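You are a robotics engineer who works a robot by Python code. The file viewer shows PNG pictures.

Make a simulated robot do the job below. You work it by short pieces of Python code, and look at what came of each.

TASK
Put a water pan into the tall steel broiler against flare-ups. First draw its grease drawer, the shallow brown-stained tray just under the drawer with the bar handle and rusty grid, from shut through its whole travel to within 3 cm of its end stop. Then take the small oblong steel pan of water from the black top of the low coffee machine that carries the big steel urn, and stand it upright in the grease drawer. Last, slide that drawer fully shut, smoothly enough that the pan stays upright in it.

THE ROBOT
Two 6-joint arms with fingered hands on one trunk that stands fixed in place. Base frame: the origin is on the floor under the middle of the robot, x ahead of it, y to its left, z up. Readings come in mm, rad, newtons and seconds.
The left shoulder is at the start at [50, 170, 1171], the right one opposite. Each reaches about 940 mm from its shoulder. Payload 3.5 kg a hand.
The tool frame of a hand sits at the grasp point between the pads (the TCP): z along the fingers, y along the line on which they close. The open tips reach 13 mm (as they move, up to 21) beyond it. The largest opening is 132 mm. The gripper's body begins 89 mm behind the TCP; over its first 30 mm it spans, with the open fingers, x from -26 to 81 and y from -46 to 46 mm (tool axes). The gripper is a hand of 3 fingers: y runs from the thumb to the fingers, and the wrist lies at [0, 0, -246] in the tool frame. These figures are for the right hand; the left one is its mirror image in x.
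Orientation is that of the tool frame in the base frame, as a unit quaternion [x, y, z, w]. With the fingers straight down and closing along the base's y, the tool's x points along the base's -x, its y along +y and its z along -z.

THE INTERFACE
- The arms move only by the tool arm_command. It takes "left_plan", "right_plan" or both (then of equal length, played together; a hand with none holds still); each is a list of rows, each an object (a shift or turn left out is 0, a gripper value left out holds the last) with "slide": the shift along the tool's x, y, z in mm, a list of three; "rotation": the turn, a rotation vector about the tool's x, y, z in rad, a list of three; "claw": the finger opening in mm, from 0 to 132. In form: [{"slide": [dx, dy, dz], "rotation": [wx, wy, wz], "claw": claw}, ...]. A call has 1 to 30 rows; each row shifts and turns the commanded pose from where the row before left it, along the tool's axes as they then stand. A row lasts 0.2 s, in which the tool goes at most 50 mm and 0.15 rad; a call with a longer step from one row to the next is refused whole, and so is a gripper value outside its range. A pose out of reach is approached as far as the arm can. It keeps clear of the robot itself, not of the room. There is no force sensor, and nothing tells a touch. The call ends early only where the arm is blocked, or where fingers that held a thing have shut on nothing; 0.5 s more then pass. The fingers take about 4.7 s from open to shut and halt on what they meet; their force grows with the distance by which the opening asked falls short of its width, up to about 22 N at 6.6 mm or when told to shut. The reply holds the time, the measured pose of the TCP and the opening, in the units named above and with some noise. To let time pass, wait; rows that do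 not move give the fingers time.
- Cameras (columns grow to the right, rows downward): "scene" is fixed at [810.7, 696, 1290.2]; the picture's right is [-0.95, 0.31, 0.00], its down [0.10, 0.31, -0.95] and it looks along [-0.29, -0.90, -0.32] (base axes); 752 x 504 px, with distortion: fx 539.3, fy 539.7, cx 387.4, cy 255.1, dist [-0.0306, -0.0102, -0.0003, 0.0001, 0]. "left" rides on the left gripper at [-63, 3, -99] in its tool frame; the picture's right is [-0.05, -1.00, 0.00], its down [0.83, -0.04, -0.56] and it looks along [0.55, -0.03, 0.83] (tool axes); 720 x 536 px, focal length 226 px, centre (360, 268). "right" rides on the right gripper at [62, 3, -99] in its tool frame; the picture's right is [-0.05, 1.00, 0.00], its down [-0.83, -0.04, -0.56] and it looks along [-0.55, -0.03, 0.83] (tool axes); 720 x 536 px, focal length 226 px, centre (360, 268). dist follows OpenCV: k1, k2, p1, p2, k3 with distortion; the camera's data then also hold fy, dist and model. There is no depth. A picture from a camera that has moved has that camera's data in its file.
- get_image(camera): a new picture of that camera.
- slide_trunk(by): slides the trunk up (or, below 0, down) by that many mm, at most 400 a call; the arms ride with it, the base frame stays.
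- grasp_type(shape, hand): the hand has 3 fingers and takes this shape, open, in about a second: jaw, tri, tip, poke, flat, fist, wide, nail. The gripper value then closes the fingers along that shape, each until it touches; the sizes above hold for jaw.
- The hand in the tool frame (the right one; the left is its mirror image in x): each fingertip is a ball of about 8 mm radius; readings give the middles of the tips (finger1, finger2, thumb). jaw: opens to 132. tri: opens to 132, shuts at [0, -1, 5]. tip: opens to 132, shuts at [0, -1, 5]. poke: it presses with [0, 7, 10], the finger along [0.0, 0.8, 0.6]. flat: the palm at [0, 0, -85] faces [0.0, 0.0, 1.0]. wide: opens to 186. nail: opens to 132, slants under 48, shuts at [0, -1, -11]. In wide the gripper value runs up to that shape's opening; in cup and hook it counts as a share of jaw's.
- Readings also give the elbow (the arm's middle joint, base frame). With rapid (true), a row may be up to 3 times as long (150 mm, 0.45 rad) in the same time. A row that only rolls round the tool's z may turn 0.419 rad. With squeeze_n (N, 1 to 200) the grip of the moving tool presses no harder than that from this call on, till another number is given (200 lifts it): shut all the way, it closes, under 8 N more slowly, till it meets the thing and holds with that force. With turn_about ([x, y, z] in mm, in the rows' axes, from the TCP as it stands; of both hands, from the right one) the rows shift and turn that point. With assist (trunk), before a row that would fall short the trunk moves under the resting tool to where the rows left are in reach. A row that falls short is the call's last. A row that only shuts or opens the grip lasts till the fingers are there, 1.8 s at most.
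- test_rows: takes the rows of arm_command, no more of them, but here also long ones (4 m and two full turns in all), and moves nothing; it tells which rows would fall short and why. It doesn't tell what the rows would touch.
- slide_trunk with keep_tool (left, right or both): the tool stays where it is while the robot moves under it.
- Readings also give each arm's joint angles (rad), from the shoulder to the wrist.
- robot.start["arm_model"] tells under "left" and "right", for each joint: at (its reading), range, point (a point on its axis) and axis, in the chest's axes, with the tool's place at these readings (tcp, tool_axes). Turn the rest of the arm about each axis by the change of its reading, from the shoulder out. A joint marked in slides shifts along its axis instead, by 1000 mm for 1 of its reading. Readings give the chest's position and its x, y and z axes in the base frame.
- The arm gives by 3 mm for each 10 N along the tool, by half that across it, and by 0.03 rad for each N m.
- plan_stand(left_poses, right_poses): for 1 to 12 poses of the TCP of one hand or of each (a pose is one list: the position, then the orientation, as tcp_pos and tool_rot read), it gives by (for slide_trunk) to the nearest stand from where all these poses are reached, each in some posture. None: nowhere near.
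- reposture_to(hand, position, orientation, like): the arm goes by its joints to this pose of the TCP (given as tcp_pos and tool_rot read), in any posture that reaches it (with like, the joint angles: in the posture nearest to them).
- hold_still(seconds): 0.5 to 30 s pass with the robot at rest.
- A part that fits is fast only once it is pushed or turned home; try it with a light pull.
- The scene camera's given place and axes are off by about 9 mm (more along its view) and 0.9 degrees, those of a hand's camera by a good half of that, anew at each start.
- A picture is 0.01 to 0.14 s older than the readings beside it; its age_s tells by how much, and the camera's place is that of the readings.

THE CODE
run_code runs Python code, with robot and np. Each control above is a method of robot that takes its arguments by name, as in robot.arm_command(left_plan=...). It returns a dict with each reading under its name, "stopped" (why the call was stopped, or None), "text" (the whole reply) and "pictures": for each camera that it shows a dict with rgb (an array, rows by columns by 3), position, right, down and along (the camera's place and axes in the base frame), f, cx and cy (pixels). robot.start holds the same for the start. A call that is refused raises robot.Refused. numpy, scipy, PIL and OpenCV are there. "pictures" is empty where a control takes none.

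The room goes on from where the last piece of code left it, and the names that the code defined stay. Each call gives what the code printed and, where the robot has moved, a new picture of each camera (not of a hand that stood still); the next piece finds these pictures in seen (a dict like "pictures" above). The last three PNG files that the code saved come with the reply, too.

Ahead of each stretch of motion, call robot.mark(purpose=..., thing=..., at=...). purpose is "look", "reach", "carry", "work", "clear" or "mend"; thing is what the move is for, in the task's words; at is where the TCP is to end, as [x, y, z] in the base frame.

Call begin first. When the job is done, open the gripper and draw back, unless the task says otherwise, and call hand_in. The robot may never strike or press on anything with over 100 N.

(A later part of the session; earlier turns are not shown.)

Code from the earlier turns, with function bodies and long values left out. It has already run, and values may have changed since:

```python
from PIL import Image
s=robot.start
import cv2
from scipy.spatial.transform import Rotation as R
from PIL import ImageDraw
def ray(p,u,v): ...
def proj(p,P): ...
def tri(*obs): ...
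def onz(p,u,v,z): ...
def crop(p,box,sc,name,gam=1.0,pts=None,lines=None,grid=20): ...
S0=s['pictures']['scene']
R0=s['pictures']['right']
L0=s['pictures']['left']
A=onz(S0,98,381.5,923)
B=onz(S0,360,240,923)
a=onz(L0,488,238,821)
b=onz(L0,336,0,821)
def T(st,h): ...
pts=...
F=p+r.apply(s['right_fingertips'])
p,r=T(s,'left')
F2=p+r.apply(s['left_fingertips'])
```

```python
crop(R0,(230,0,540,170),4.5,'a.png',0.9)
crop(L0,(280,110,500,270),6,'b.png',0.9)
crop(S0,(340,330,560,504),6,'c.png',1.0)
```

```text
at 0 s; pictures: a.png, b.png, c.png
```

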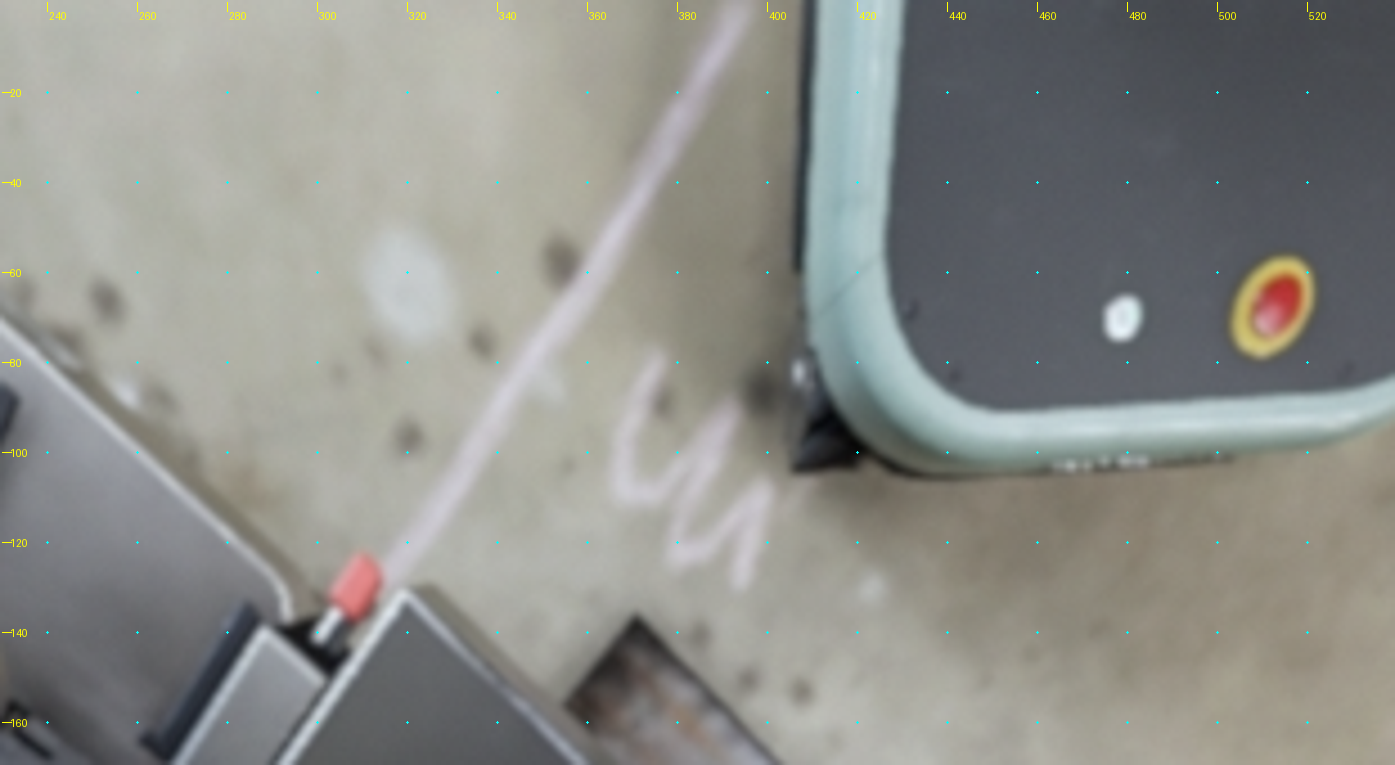

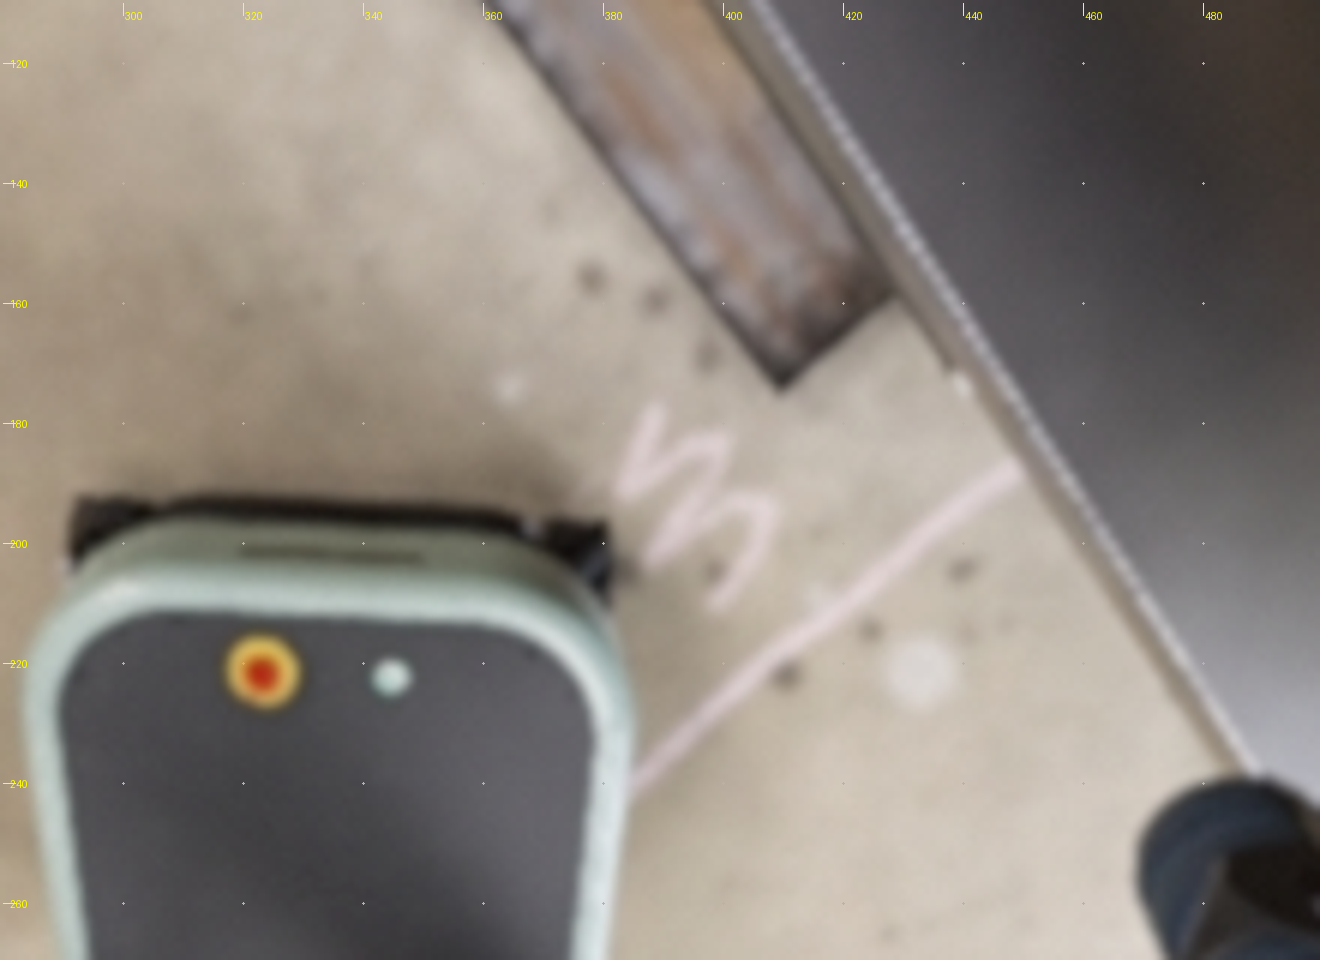

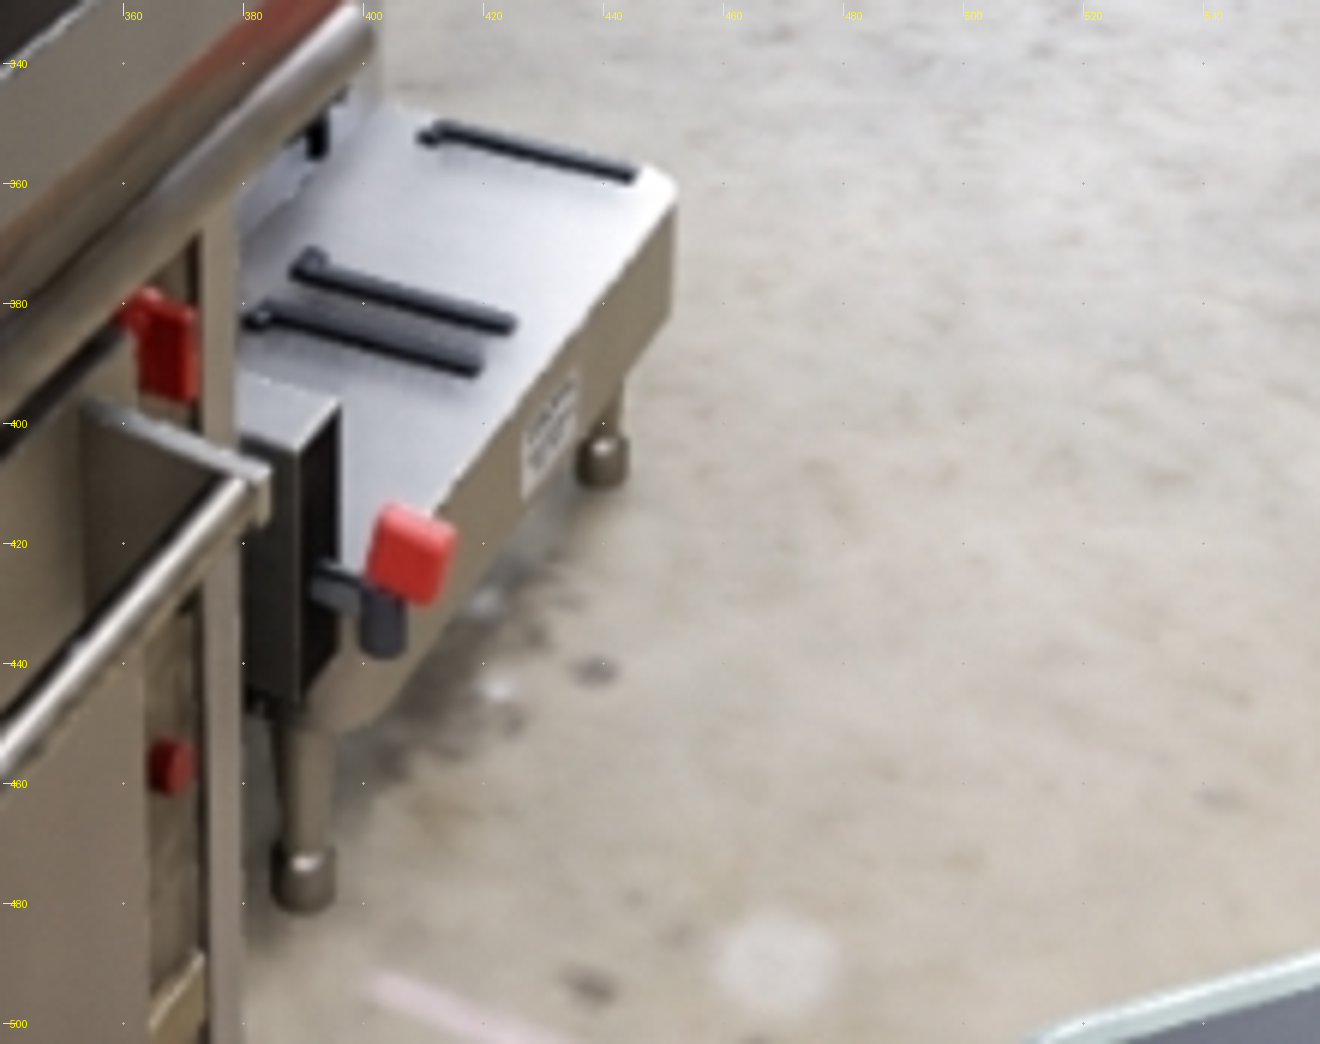

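```python
def multi(items,name,cols=3):
    ims=[]
    for it in items:
        crop(it[0],it[1],it[2],'/tmp/_t.jpg',*it[3:]);ims.append(Image.open('/tmp/_t.jpg').copy())
    w=max(i.width for i in ims);h=max(i.height for i in ims)
    M=Image.new('RGB',(w*cols,h*((len(ims)+cols-1)//cols)))
    for k,i in enumerate(ims):M.paste(i,(k%cols*w,k//cols*h))
    M.save(name)
multi([(L0,(175,195,265,295),5,0.5,None,None,10),(L0,(450,215,540,315),5,0.5,None,None,10),(L0,(520,315,610,415),5,0.7,None,None,10),(R0,(460,200,550,300),5,0.7,None,None,10),(R0,(180,225,270,325),5,0.7,None,None,10),(L0,(620,315,710,415),5,0.7,None,None,10)],'a.png')
crop(S0,(180,100,400,260),6,'b.png',0.8)
crop(R0,(280,350,500,536),5,'c.png',0.7)
```

```text
at 0 s; pictures: a.png, b.png, c.png
```

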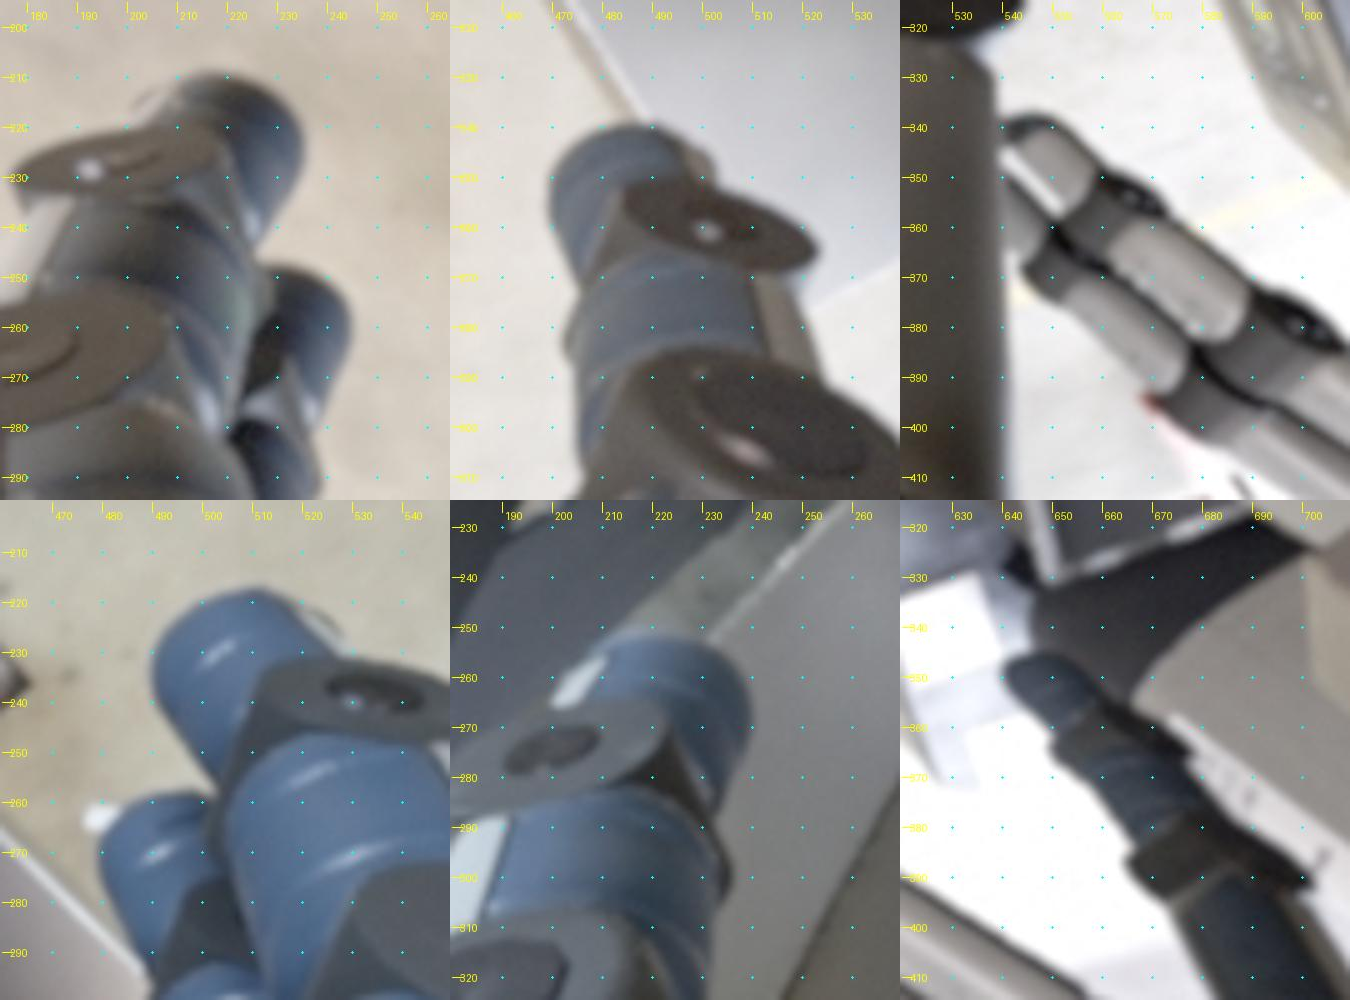

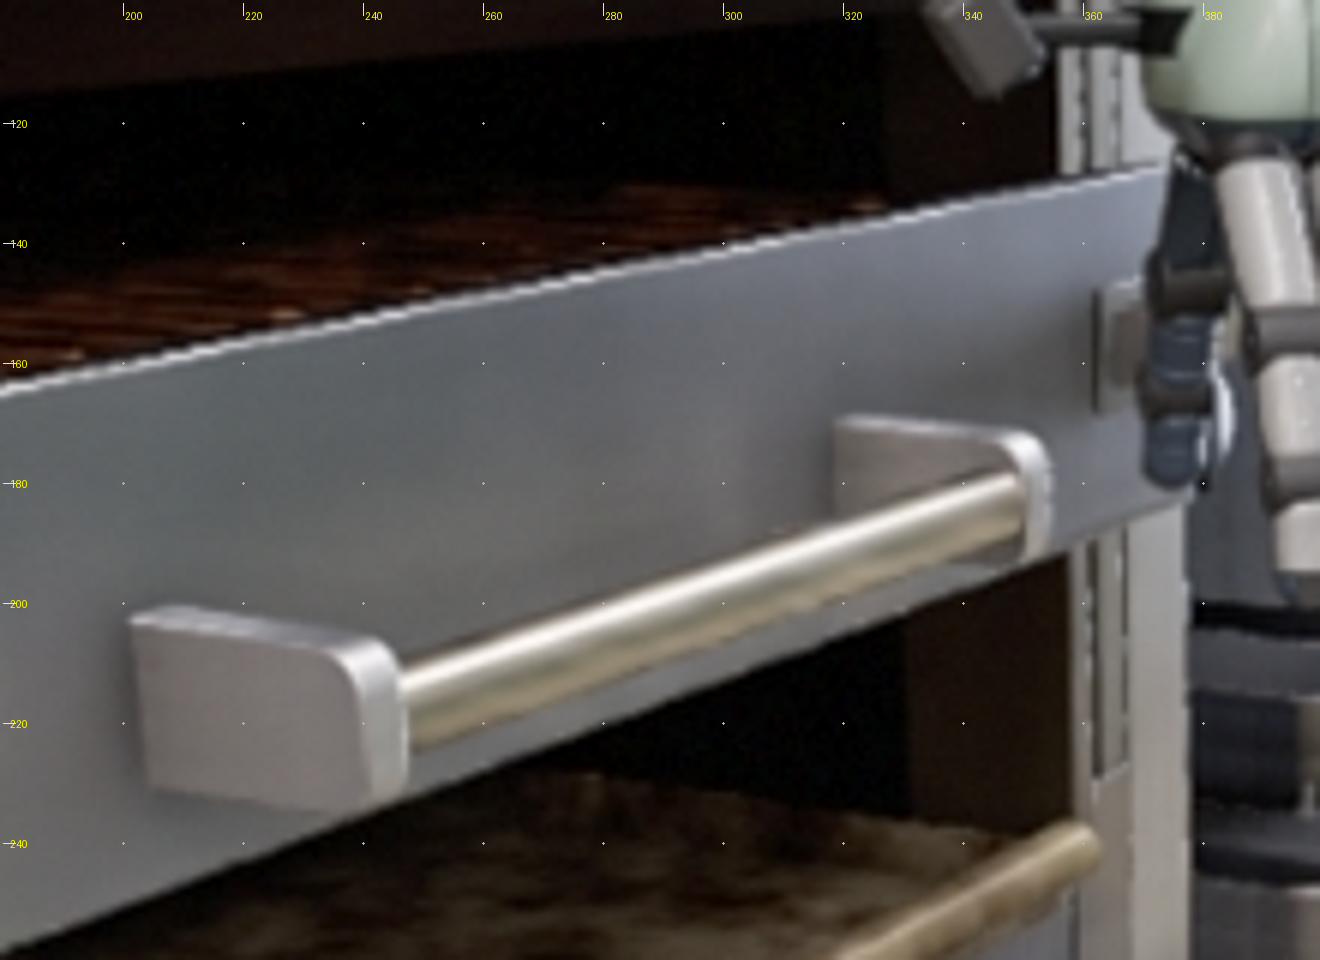

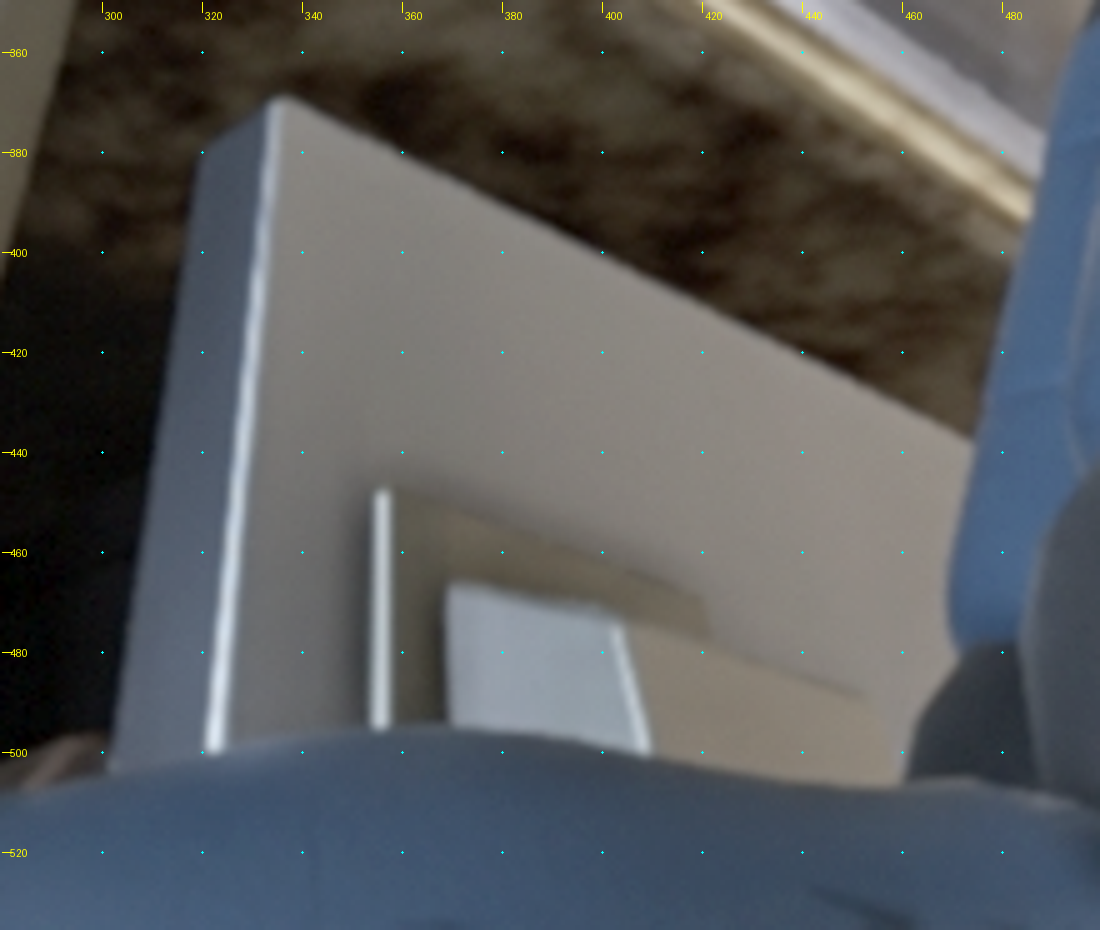

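```python
from scipy.optimize import least_squares
CAM=['scene','right','left']
def fix(p,c):
    M=np.stack([p['right'],p['down'],p['along']],1)
    U,_,Vt=np.linalg.svd(M);M=U@Vt
    q=dict(p);q['position']=np.array(p['position'])+M@c[:3]
    M2=M@R.from_rotvec(c[3:6]).as_matrix()
    q['right'],q['down'],q['along']=M2.T
    return q
views={'S0':('scene',S0),'R0':('right',R0),'L0':('left',L0)}
pl,rl=T(s,'left');pr,rr=T(s,'right')
FL=pl+rl.apply([[-12,74,5.3],[12,74,5.3],[0,-75,4]]);FR=pr+rr.apply([[12,74,5.3],[-12,74,5.3],[0,-75,4]])
known=[(FL[0],{'S0':(397.3,195.3),'L0':(218.3,225.5)}),(FL[1],{'S0':(412.5,194.3),'L0':(230,261.5)}),(FL[2],{'S0':(375,176),'L0':(485.5,255)}),
       (FR[0],{'S0':(437,190),'R0':(507.5,234)}),(FR[1],{'S0':(426.5,191),'R0':(494.5,272),'L0':(547,342.5)}),(FR[2],{'R0':(223.5,266.5),'L0':(647,350)})]
feat={
 'f_white':{'S0':(468.5,490),'R0':(320,63),'L0':(433,221.5)},
 'f_d1':{'S0':(437.7,494),'R0':(320,96.7),'L0':(439.7,204.5)},
 'f_d2':{'R0':(336.5,75.5),'L0':(424.5,214.6)},
 'f_d3':{'R0':(354.5,57),'L0':(410.3,222)},
 'f_d4':{'R0':(407.5,153),'L0':(378,156)},
 'f_d5':{'R0':(423.3,130),'L0':(364.5,174)},
 'f_d6':{'S0':(438.7,441),'R0':(253,66.5)},
 'f_p1':{'R0':(371,136),'L0':(409.7,175.3)},
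 'f_p2':{'R0':(466,236),'L0':(298.5,26.5)},
 'wb':{'R0':(479,70),'L0':(344.7,222.3)},
 'yb':{'R0':(512.3,67.7),'L0':(323.3,221.3)},
 'redvalve':{'S0':(408,421.7),'R0':(308.5,129.5)},
 'bar1':{'S0':(424.5,383.3),'R0':(216,72.5)},
 'bar2':{'S0':(418.8,390.7),'R0':(231.5,86)},
 'box':{'S0':(396.3,396),'R0':(288,138)},
 'shelf':{'S0':(430.5,269.3),'R0':(319.5,130.5)},
 'shelfb':{'S0':(378,260.5),'R0':(262.5,216),'L0':(586,243)},
 'panrim':{'S0':(397,216),'R0':(95.5,157),'L0':(642,305.5)},
 'panbase':{'S0':(397.5,235),'R0':(131.5,151),'L0':(620,287)},
 'panrim2':{'S0':(415,208),'L0':(649,331.5)},
 'updr':{'S0':(378,182),'R0':(335.5,368.5),'L0':(670,304)},
 'rimend':{'S0':(359.5,240),'R0':(343.5,297.5)},
 'slot':{'S0':(367.5,226.5),'R0':(273.5,276.5),'L0':(632.5,250)},
}
def ba(verbose=True):
    names=list(feat)
    X0=[tri(*[(views[v][1],*uv) for v,uv in feat[n].items()])[0] for n in names]
    def res(x,pr_=False):
        C={c:x[6*i:6*i+6] for i,c in enumerate(CAM)}
        V={k:fix(p,C[c]) for k,(c,p) in views.items()}
        r=[]
        for c in CAM:
            sg=(7,0.010) if c=='scene' else (3.5,0.006)
            r+=list(C[c][:3]/sg[0])+list(C[c][3:]/sg[1])
        for P,o in known:
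            for v,uv in o.items():
                e=proj(V[v],P)[0]-uv;r+=list(e/1.2)
                if pr_:print('k',v,e.round(1),end='; ')
        for i,n in enumerate(names):
            P=x[18+3*i:21+3*i]
            if pr_:print('\n',n,P.round(1),end=' ')
            for v,uv in feat[n].items():
                e=proj(V[v],P)[0]-uv;r+=list(e/0.7)
                if pr_:print(v,e.round(1),end=' ')
            if n.startswith('f_'):r.append(P[2]/2)
        return np.array(r)
    o=least_squares(res,np.r_[np.zeros(18),np.ravel(X0)],x_scale='jac',loss='soft_l1')
    if verbose:res(o.x,True)
    C={c:o.x[6*i:6*i+6] for i,c in enumerate(CAM)}
    print('\n',C)
    return C,{n:o.x[18+3*i:21+3*i] for i,n in enumerate(names)}
C,PT=ba()
```

```text
k S0 [-0.2  0.1]; k L0 [-0.2 -1.6]; k S0 [ 0.5 -0.1]; k L0 [0.1 0.7]; k S0 [-0.3 -0.2]; k L0 [0.1 0.6]; k S0 [0.1 0.5]; k R0 [ 0.  -1.4]; k S0 [0.1 0.3]; k R0 [-0.1 -0. ]; k L0 [-0.2 -0.4]; k R0 [0.3 0.7]; k L0 [1.2 0.7]; 
 f_white [ 126.2 -559.4   -0.2] S0 [ 0.2 -0.1] R0 [0.2 0.2] L0 [0.4 0.2] 
 f_d1 [ 228.5 -574.6   -0. ] S0 [0.3 0.1] R0 [0.2 0.1] L0 [0.7 0. ] 
 f_d2 [ 165.4 -500.1   -0.1] R0 [0.2 0. ] L0 [0.3 0.1] 
 f_d3 [ 115.5 -426.6   -0.2] R0 [0.2 0.1] L0 [0.3 0.4] 
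 f_d4 [ 453.3 -203.5   -0.2] R0 [0.3 0.2] L0 [0.3 0.2] 
 f_d5 [ 366.  -141.5   -0.1] R0 [0.2 0.1] L0 [0.2 0.2] 
 f_d6 [ 122.4 -818.8    0.2] S0 [-0.3  0.1] R0 [ 0.  -0.2] 
 f_p1 [ 375.5 -372.4    0.3] R0 [-0.4 -0.3] L0 [-0.5 -0.6] 
 f_p2 [884.9 147.7   0.3] R0 [-0.4 -0.5] L0 [-0.2 -0.1] 
 wb [204.9 -51.7 256.9] R0 [ 0. -0.] L0 [ 0.1 -0.1] 
 yb [204.6  46.5 257.2] R0 [-0.  0.] L0 [-0.   0.1] 
 redvalve [ 330.6 -584.   296.5] S0 [-0. -0.] R0 [ 0. -0.] 
 bar1 [ 168.  -856.1  234. ] S0 [-0.3 -0. ] R0 [ 0.1 -0.2] 
 bar2 [ 202.6 -821.2  231.9] S0 [-0.1 -0. ] R0 [ 0.  -0.1] 
 box [ 348.2 -639.5  355.4] S0 [0.1 0. ] R0 [-0.   0.1] 
 shelf [ 317.4 -467.4  824.2] S0 [0. 0.] R0 [-0.  0.] 
 shelfb [ 422.6 -569.2  827.9] S0 [ 0.1 -0.8] R0 [-0.2 -0. ] L0 [-0.4 -0.5] 
 panrim [ 326.3 -678.8  908.8] S0 [2.1 0.2] R0 [-0.2  0.5] L0 [-0.4 -0.2] 
 panbase [ 326.4 -693.2  849.5] S0 [-0.2  0.2] R0 [ 0.1 -0.1] L0 [0.1 0.2] 
 panrim2 [ 246.7 -762.6  906. ] S0 [-0.  0.] L0 [-0.  0.] 
 updr [ 459.2 -441.8 1057.5] S0 [0.1 0.3] R0 [ 0. -0.] L0 [0.1 0.1] 
 rimend [ 504.3 -447.8  926.1] S0 [-0.3 -0.2] R0 [ 0.1 -0.2] 
 slot [ 461.8 -529.1  932.4] S0 [-0.4 -0.2] R0 [-0.2  0.1] L0 [-0.4  0.1] 
 {'scene': array([ 1.523, -2.916, -1.264,  0.001,  0.001,  0.007]), 'right': array([-0.433, -0.167, -0.693,  0.002,  0.001, -0.002]), 'left': array([ 0.004,  2.766, -8.402, -0.004,  0.015,  0.008])}
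at 0 s; pictures: none, as the robot has not moved
```

```python
Sc,Rc,Lc=fix(S0,C['scene']),fix(R0,C['right']),fix(L0,C['left'])
ang=lambda a,b:np.degrees(np.arctan2(*(b-a)[[1,0]]))
print(ang(onz(Sc,359.5,240,926),onz(Sc,98,381.5,926)),ang(onz(Rc,343.5,297.5,926),onz(Rc,484,393,926)),ang(onz(Rc,319.5,130.5,825),onz(Rc,487,293,825)),ang(onz(Sc,430.5,269.3,825),onz(Sc,138,503,825)),ang(onz(Lc,488.5,237,825),onz(Lc,406,110,825)),ang(PT['f_p1'],PT['f_p2']),ang(onz(Sc,378,182,1057),onz(Sc,94,290.5,1057)))
th=np.radians(45.3)
def setframe(th):
    global Bm
    Bm=np.array([[np.cos(th),-np.sin(th),0],[np.sin(th),np.cos(th),0],[0,0,1]])
setframe(th)
toB=lambda P:np.array(P,float)@Bm
toW=lambda P:np.array(P,float)@Bm.T
def onB(p,u,v,ax,val):
    o,d=ray(p,u,v);o=toB(o);d=toB(d);return o+d*(val-o[ax])/d[ax]
for n in ['shelf','shelfb','panrim','panbase','panrim2','updr','rimend','slot']:print(n,toB(PT[n]))
e=onB(Sc,98,381.5,2,926);print('rim near',e)
for uv in [(95,373.5),(101,389),(92,378),(104,385),(94,380.5),(95,397.5),(44,361.5),(50,379.5)]:print('  ',uv,onB(Sc,*uv,0,e[0])-e)
e=onB(Sc,94,290.5,2,1057);print('updr near',e, onB(Sc,74,185,0,e[0]))
print('bracket',onB(Sc,201.5,202.5,1,-637),onB(Sc,204,230.5,1,-637),onB(Sc,318.5,170,1,-637))
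ub=onB(Sc,204,230.5,1,-637)[0]
print(onB(Sc,241,233,0,ub),onB(Sc,239,214,0,ub))
print('handle',toB(tri((Sc,348,184),(Lc,601,186))[0]))
print('pan rim', onB(Rc,95.5,157,2,908),onB(Rc,70,266,2,908),onB(Rc,0,97,2,908),onB(Rc,0,234,2,908))
print('pan base', onB(Rc,131.5,151,2,849),onB(Rc,106,235,2,849),onB(Rc,44,91,2,849))
print('cm top', onB(Rc,104,351,2,849),onB(Rc,187,165,2,849),onB(Rc,60,61,2,849))
print('panel top',onB(Sc,57,414,1,-701),'panel bottom',onB(Sc,68,458,1,-701))
print('hood bottom',[onB(Sc,0,101,1,n) for n in (-701,-660,-620)],[onB(Sc,368,83,1,n) for n in (-701,-660,-620)])
for h in ('left','right'):print(h,toB(s[h+'_tcp_pos']))
print('shoulders',toB([50,170,1171]),toB([50,-170,1171]))
crop(S0,(0,0,400,420),3,'a.png',0.4,grid=40)
```

```text
44.90187204972831 44.33910934075525 45.06657500344229 44.600082242891276 45.403762520713194 45.59472989275699 44.9099776539374
shelf [-109.006 -554.395  824.156]
shelfb [-107.348 -700.711  827.892]
panrim [-252.932 -709.389  908.801]
panbase [-263.135 -719.572  849.484]
panrim2 [-368.545 -711.799  905.992]
updr [   8.983 -637.203 1057.471]
rimend [  36.407 -673.427  926.103]
slot [ -51.287 -700.378  932.426]
rim near [ 704.85  -676.785  926.   ]
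   (95, 373.5) [ 0.    -2.697 10.86 ]
   (101, 389) [  0.      2.931 -10.143]
   (92, 378) [  0.    -11.173   1.969]
   (104, 385) [ 0.   11.02 -1.95]
   (94, 380.5) [ 0.    -8.053 -0.816]
   (95, 397.5) [  0.    -13.981 -27.845]
   (44, 361.5) [   0.    -113.584   -0.916]
   (50, 379.5) [   0.    -109.732  -28.028]
updr near [ 706.469 -644.682 1057.   ] [ 706.469 -643.993 1180.456]
bracket [ 533.568 -637.    1124.268] [ 535.077 -637.    1084.65 ] [ 243.505 -637.    1122.458]
[ 535.077 -569.789 1089.529] [ 535.077 -570.062 1115.656]
handle [ 248.448 -576.469 1102.809]
pan rim [-253.394 -709.38   908.   ] [-254.154 -882.929  908.   ] [-324.264 -709.221  908.   ] [-322.619 -883.133  908.   ]
pan base [-263.468 -720.037  849.   ] [-263.574 -869.464  849.   ] [-347.485 -718.404  849.   ]
cm top [ -210.756 -1188.402   849.   ] [-208.025 -691.278  849.   ] [-337.677 -677.439  849.   ]
panel top [ 750.618 -701.     898.169] panel bottom [ 750.964 -701.     831.907]
hood bottom [array([ 734.193, -701.   , 1269.827]), array([ 756.185, -660.   , 1271.394]), array([ 777.641, -620.   , 1272.924])] [array([ -69.147, -701.   , 1267.498]), array([   6.332, -660.   , 1269.22 ]), array([  79.97 , -620.   , 1270.901])]
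left [ 325.943 -452.776 1130.9  ]
right [ -37.215 -557.649 1056.4  ]
shoulders [ 156.006   84.037 1171.   ] [ -85.666 -155.117 1171.   ]
at 0 s; pictures: a.png
```

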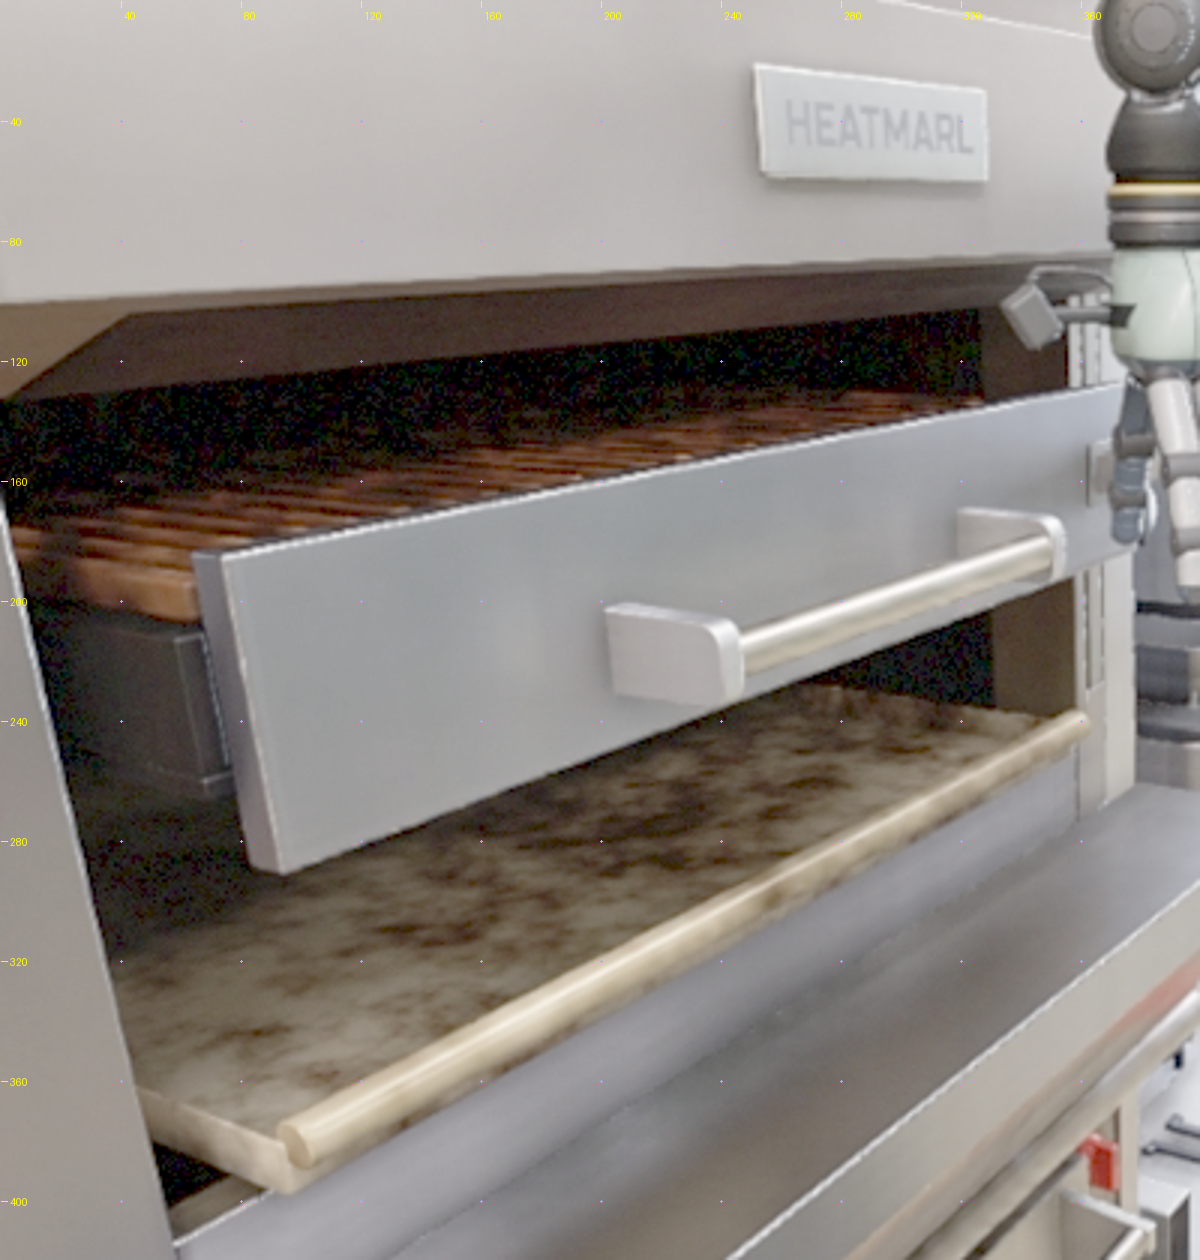

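```python
setframe(np.radians(45.0))
for n in ['shelf','shelfb','panrim','panbase','panrim2','updr','rimend']:print(n,toB(PT[n]))
print(onB(Sc,98,381.5,2,926))
AM=s['arm_model']
def fk(h,q,chest=np.array([-0.5,-1.3,1170.5])):
    m=AM[h];Rm=np.eye(3);t=np.zeros(3)
    for i in range(7):
        a=np.array(m['axis'][i]);d=q[i]-m['at'][i]
        if np.linalg.norm(a)<.5:continue
        if m['slides'][i]: t=t+Rm@(a*1000*d)
        else:
            Ri=R.from_rotvec(a*d).as_matrix();p=np.array(m['point'][i]);t=t+Rm@(p-Ri@p);Rm=Rm@Ri
    return Rm@m['tcp']+t+chest,R.from_matrix(Rm@np.array(m['tool_axes']).T)
def ik(h,P,r,q0,dz=0):
    idx=[0,1,3,4,5,6]
    def f(x):
        q=np.zeros(7);q[idx]=x;p,rr=fk(h,q,np.array([-0.5,-1.3,1170.5+dz]))
        return np.r_[(p-P)/300,(rr*r.inv()).as_rotvec()]
    o=least_squares(f,np.array(q0)[idx]);q=np.zeros(7);q[idx]=o.x
    return q
def ori(z,y):
    z=toW(z);z/=np.linalg.norm(z);y=toW(y);y=y-z*(y@z);y/=np.linalg.norm(y)
    return R.from_matrix(np.stack([np.cross(y,z),y,z],1))
def rimori(t,sgn=-1):
    t=np.radians(t);return ori([0,-np.cos(t),-np.sin(t)],sgn*np.array([0,-np.sin(t),np.cos(t)]))
for g,t in [(520,35),(540,35),(500,35),(520,40)]:
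    q=s['left_joint angles'];print(g,t)
    for D in (0,100,200,300,400,500):
        q=ik('left',toW([g,-674+D,926]),rimori(t),q);print('  ',D,q)
```

```text
shelf [-106.101 -554.958  824.156]
shelfb [-103.678 -701.263  827.892]
panrim [-249.214 -710.704  908.801]
panbase [-259.364 -720.94   849.484]
panrim2 [-364.813 -713.719  905.992]
updr [  12.319 -637.147 1057.471]
rimend [  39.933 -673.227  926.103]
[ 708.384 -673.085  926.   ]
520 35
   0 [-0.205  1.416  0.     0.254  0.772 -0.699  2.141]
   100 [-0.111  1.395  0.     0.174  0.846 -0.752  2.022]
   200 [ 0.012  1.37   0.     0.101  0.918 -0.829  1.887]
   300 [ 0.173  1.342  0.     0.038  0.977 -0.941  1.739]
   400 [ 0.38   1.315  0.    -0.009  1.009 -1.095  1.584]
   500 [ 0.631  1.297  0.    -0.036  1.001 -1.291  1.428]
540 35
   0 [-0.18   1.419  0.     0.265  0.786 -0.718  2.117]
   100 [-0.085  1.399  0.     0.187  0.856 -0.774  2.001]
   200 [ 0.038  1.376  0.     0.115  0.923 -0.853  1.872]
   300 [ 0.197  1.35   0.     0.054  0.976 -0.966  1.731]
   400 [ 0.399  1.326  0.     0.009  1.005 -1.117  1.583]
   500 [ 0.639  1.311  0.    -0.017  0.997 -1.304  1.435]
500 35
   0 [-0.23   1.414  0.     0.243  0.756 -0.68   2.167]
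   100 [-0.138  1.391  0.     0.162  0.834 -0.73   2.044]
   200 [-0.016  1.365  0.     0.087  0.912 -0.804  1.904]
   300 [ 0.146  1.334  0.     0.023  0.977 -0.915  1.749]
   400 [ 0.359  1.304  0.    -0.027  1.014 -1.072  1.585]
   500 [ 0.622  1.283  0.    -0.055  1.006 -1.276  1.42 ]
520 40
   0 [-0.215  1.443  0.     0.262  0.639 -0.765  2.258]
   100 [-0.125  1.426  0.     0.181  0.708 -0.807  2.144]
   200 [-0.006  1.405  0.     0.107  0.779 -0.872  2.009]
   300 [ 0.149  1.382  0.     0.042  0.845 -0.967  1.856]
   400 [ 0.35   1.359  0.    -0.008  0.892 -1.103  1.687]
   500 [ 0.596  1.342  0.    -0.038  0.903 -1.28   1.512]
at 0 s; pictures: none, as the robot has not moved
```

```python
from scipy.spatial.transform import Slerp
from math import comb
cmd={'left':(np.array(s['left_tcp_pos']),R.from_quat([0,1,0,0])),'right':(np.array(s['right_tcp_pos']),R.from_quat([0,1,0,0]))}
st=s
def bez(P,t):
    n=len(P)-1;return sum(comb(n,i)*t**i*(1-t)**(n-i)*np.array(P[i],float) for i in range(n+1))
def ease(N,a=0.25):
    t=(np.arange(N)+.5)/N;v=np.minimum(1,np.minimum(t,1-t)/a);return np.cumsum(v)/v.sum()
def curve(h,ctrlB,r1,N,rspan=(0,1),a=0.25):
    p0,r0=cmd[h];P=[p0]+[toW(c) for c in ctrlB]
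    tt=np.linspace(0,1,300);X=np.array([bez(P,t) for t in tt]);L=np.r_[0,np.cumsum(np.linalg.norm(np.diff(X,axis=0),axis=1))]
    sl=Slerp([0,1],R.concatenate([r0,r1]));out=[]
    for e in ease(N,a):
        t=np.interp(e*L[-1],L,tt) if L[-1]>1e-6 else e
        out.append((bez(P,t),sl(np.clip((e-rspan[0])/(rspan[1]-rspan[0]),0,1))))
    return out
def rows(h,poses,claw=None):
    p,r=cmd[h];out=[]
    for i,(P,Q) in enumerate(poses):
        d={'slide':[float(x) for x in r.inv().apply(P-p)],'rotation':[float(x) for x in (r.inv()*Q).as_rotvec()]}
        if claw is not None:d['claw']=float(claw[i] if np.ndim(claw) else claw)
        out.append(d);p,r=P,Q
    return out
def rep(h):
    p,r=T(st,h)
    print(h,'t',st['time'],'stopped',st['stopped'],'B',toB(p).round(1),'errB',toB(p-cmd[h][0]).round(1),'rot errB',toB((r*cmd[h][1].inv()).as_rotvec()),'w',st[h+'_width'],st[h+'_fingertips'],st[h+'_joint angles'],st['chest position'])
def go(h,poses,claw=None,**kw):
    global st
    st=robot.arm_command(**{h+'_plan':rows(h,poses,claw)},**kw)
    cmd[h]=poses[-1];rep(h)
    if st['stopped']:print(st['text'])
    return st
BOX={'body':([-104,-1500,0],[850,-701,898]),'postR':([-104,-1500,0],[0,-701,1600]),'postL':([750,-1500,0],[850,-701,1600]),'shelf':([-106,-701,770],[850,-555,828]),'updr':([12,-1200,1057],[735,-637,1181]),'handle':([235,-637,1083],[540,-564,1126]),'latch':([20,-637,1085],[75,-600,1155]),'hood':([-104,-1500,1268],[850,-640,1600])}
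def spheres(h,w):
    m=1 if h=='right' else -1;y=w/2+8;k=max(y,45)
    S=[]
    for x,sg in((12,1),(-12,1),(0,-1)):
        S+=[([x,sg*y,8],9),([x,sg*(y+3),-18],12),([x,sg*(k+2),-48],14),([x,sg*(k+30)/2,-70],13)]
    S+=[([0,sg*18,z],29) for sg in(1,-1) for z in(-105,-125)]+[([0,0,z],35) for z in(-150,-175,-200)]+[([0,0,-246],48),([m*68,3,-106],22)]
    return S
def clear(h,poses,w,boxes=None):
    best={}
    for i,(P,Q) in enumerate(poses):
        for c,rad in spheres(h,w[i] if np.ndim(w) else w):
            X=toB(P+Q.apply(c))
            for n,(lo,hi) in (boxes or BOX).items():
                d=np.linalg.norm(np.maximum(0,np.maximum(np.array(lo)-X,X-np.array(hi))))-rad
                if n not in best or d<best[n][0]:best[n]=(round(d),i,c)
    return best
def chk(h,poses,w):
    rw=rows(h,poses);print('max step',max(np.linalg.norm(x['slide']) for x in rw),max(np.linalg.norm(x['rotation']) for x in rw))
    print(clear(h,poses,w));q=st[h+'_joint angles'];Qs=[]
    for P,Q in poses:q=ik(h,P,Q,q,st['chest position'][2]-1170.5);Qs.append(q)
    print(np.min(Qs,0),np.max(Qs,0));print(robot.test_rows(**{h+'_plan':rw})['text'])
G=545;TILT=36;rg=rimori(TILT);zB=toB(rg.apply([0,0,1]))
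pre=np.array([G,-673,926])-60*zB
ps=curve('left',[[440,-440,1060],pre-100*zB,pre],rg,16,rspan=(0,0.9))
W=np.linspace(132,60,17)[1:]
chk('left',ps,W)
```

```text
max step 29.14555665630757 0.11181524819120894
{'body': (88, 15, [-12, np.float64(38.0), 8]), 'postR': (329, 0, [0, np.float64(-73.75), -48]), 'postL': (192, 15, [-68, 3, -106]), 'shelf': (89, 15, [-12, np.float64(38.0), 8]), 'updr': (24, 15, [0, -47, -48]), 'handle': (-4, 10, [0, np.float64(-51.25), -48]), 'latch': (214, 0, [0, np.float64(-73.75), -48]), 'hood': (126, 0, [-68, 3, -106])}
[-0.464  1.47   0.     0.151  0.007 -1.911  2.045] [-0.099  1.919  0.     0.225  0.757 -0.798  2.144]
every row is in reach
left fingertips at the last pose, as now bent (base frame): [[808.0, -19.0, 899.0], [791.0, -36.0, 899.0], [861.0, -89.0, 1020.0]]
at 0 s; pictures: scene
```

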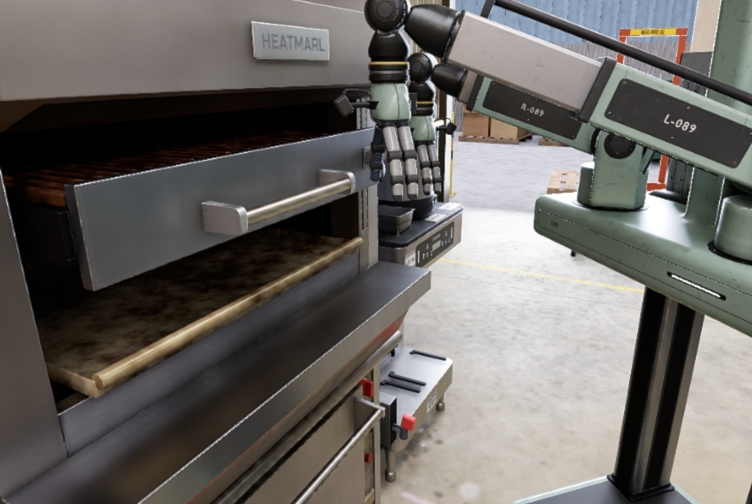

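```python
pre=np.array([G,-620,952])
ps=curve('left',[[420,-440,1000],[G,-500,955],pre],rg,17,rspan=(0,0.85))
W=np.maximum(60,np.linspace(132,45,18)[1:])
chk('left',ps,W)
print(clear('left',[(toW([G,-676,924]),rg)],60))
```

```text
max step 29.098712671549716 0.11129997054977472
{'body': (87, 16, [0, np.float64(-38.0), 8]), 'postR': (328, 0, [0, np.float64(-73.44117647058823), -48]), 'postL': (195, 16, [-68, 3, -106]), 'shelf': (80, 16, [-12, np.float64(38.0), 8]), 'updr': (34, 16, [0, -47, -48]), 'handle': (26, 16, [0, -18, -125]), 'latch': (213, 0, [0, np.float64(-74.44117647058823), -18]), 'hood': (126, 0, [-68, 3, -106])}
[-0.466  1.453  0.     0.12   0.007 -1.91   2.047] [-0.076  1.918  0.     0.223  0.795 -0.79   2.116]
every row is in reach
left fingertips at the last pose, as now bent (base frame): [[805.0, -16.0, 889.0], [788.0, -33.0, 889.0], [857.0, -86.0, 1010.0]]
{'body': (32, 0, [-12, 38.0, 8]), 'postR': (525, 0, [0, -18, -105]), 'postL': (155, 0, [-68, 3, -106]), 'shelf': (52, 0, [-12, 38.0, 8]), 'updr': (38, 0, [0, -18, -105]), 'handle': (29, 0, [0, 0, -175]), 'latch': (438, 0, [0, 0, -246]), 'hood': (210, 0, [0, 0, -246])}
at 0 s; pictures: scene
```

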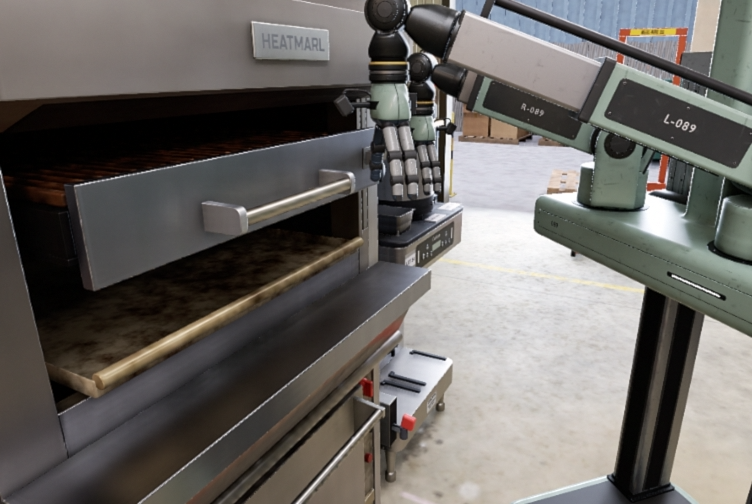

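```python
robot.mark(purpose='reach',thing='grease drawer',at=toW([G,-675,925]).round().tolist())
go('left',ps,W)
print(st['pictures'].keys())
```

```text
left t 4.5 stopped None B [ 545.9 -618.6  952.1] errB [0.9 1.4 0.1] rot errB [ 0.002  0.001 -0.001] w 59.8 [[-12.0, 37.6, 5.8], [12.7, 37.9, 4.9], [-0.4, -39.2, 4.1]] [-0.127, 1.456, 0.0, 0.223, 0.768, -0.792, 2.119] [-0.3, -1.1, 1170.5]
dict_keys([])
at 5 s; pictures: scene, left
```

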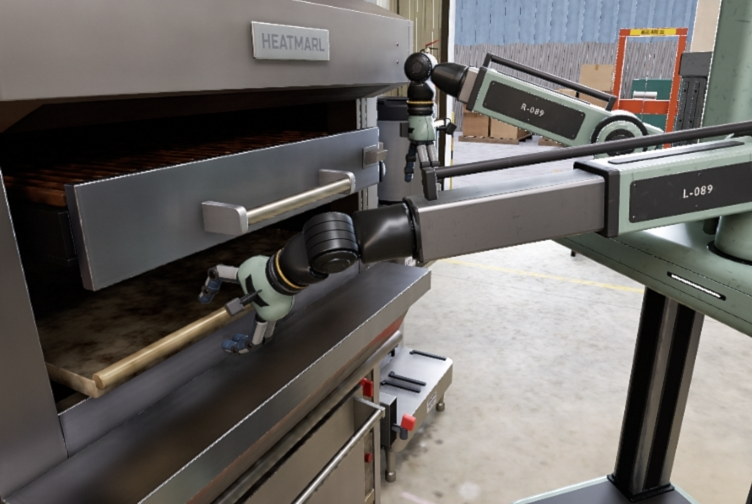

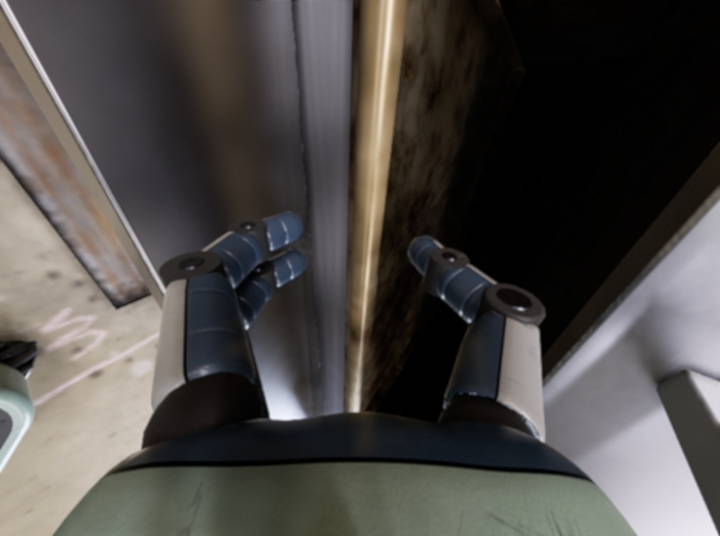

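```python
S1,L1=seen['scene'],seen['left']
L1c=fix(L1,C['left']);S1c=fix(S1,C['scene'])
def lineB(p,a,b,N=30):
    X=toW(np.linspace(a,b,N));X=X[(X-p['position'])@p['along']>15]
    return proj(p,X)
def rodlines(p,n,z,r,u0=40,u1=708):
    c=toB(p['position']);d=np.array([n-c[1],z-c[2]]);d/=np.linalg.norm(d);e=np.array([-d[1],d[0]])*r
    return [lineB(p,[u0,n+k*e[0],z+k*e[1]],[u1,n+k*e[0],z+k*e[1]]) for k in(-1,1)]
p,r=T(st,'left');F=p+r.apply(st['left_fingertips'])
crop(L1,(0,0,720,536),2,'a.png',0.45,pts=proj(L1c,F),lines=rodlines(L1c,-673,926,11)+[lineB(L1c,[-106,-555,826],[850,-555,826]),lineB(L1c,[12,-637,1057],[735,-637,1057]),lineB(L1c,[-100,-701,828],[850,-701,828])],grid=40)
crop(S1,(160,220,380,380),6,'b.png',0.6,pts=proj(S1c,F))
crop(S1,(340,0,500,220),5,'c.png',0.7)
print('tray back corner',onB(L1c,524,70,2,926),onB(L1c,524,70,0,710),onB(L1c,498,0,0,710))
```

```text
tray back corner [  709.824 -1257.639   926.   ] [  710.    -1258.913   925.85 ] [ 710.    -873.818  927.824]
at 5 s; pictures: a.png, b.png, c.png
```

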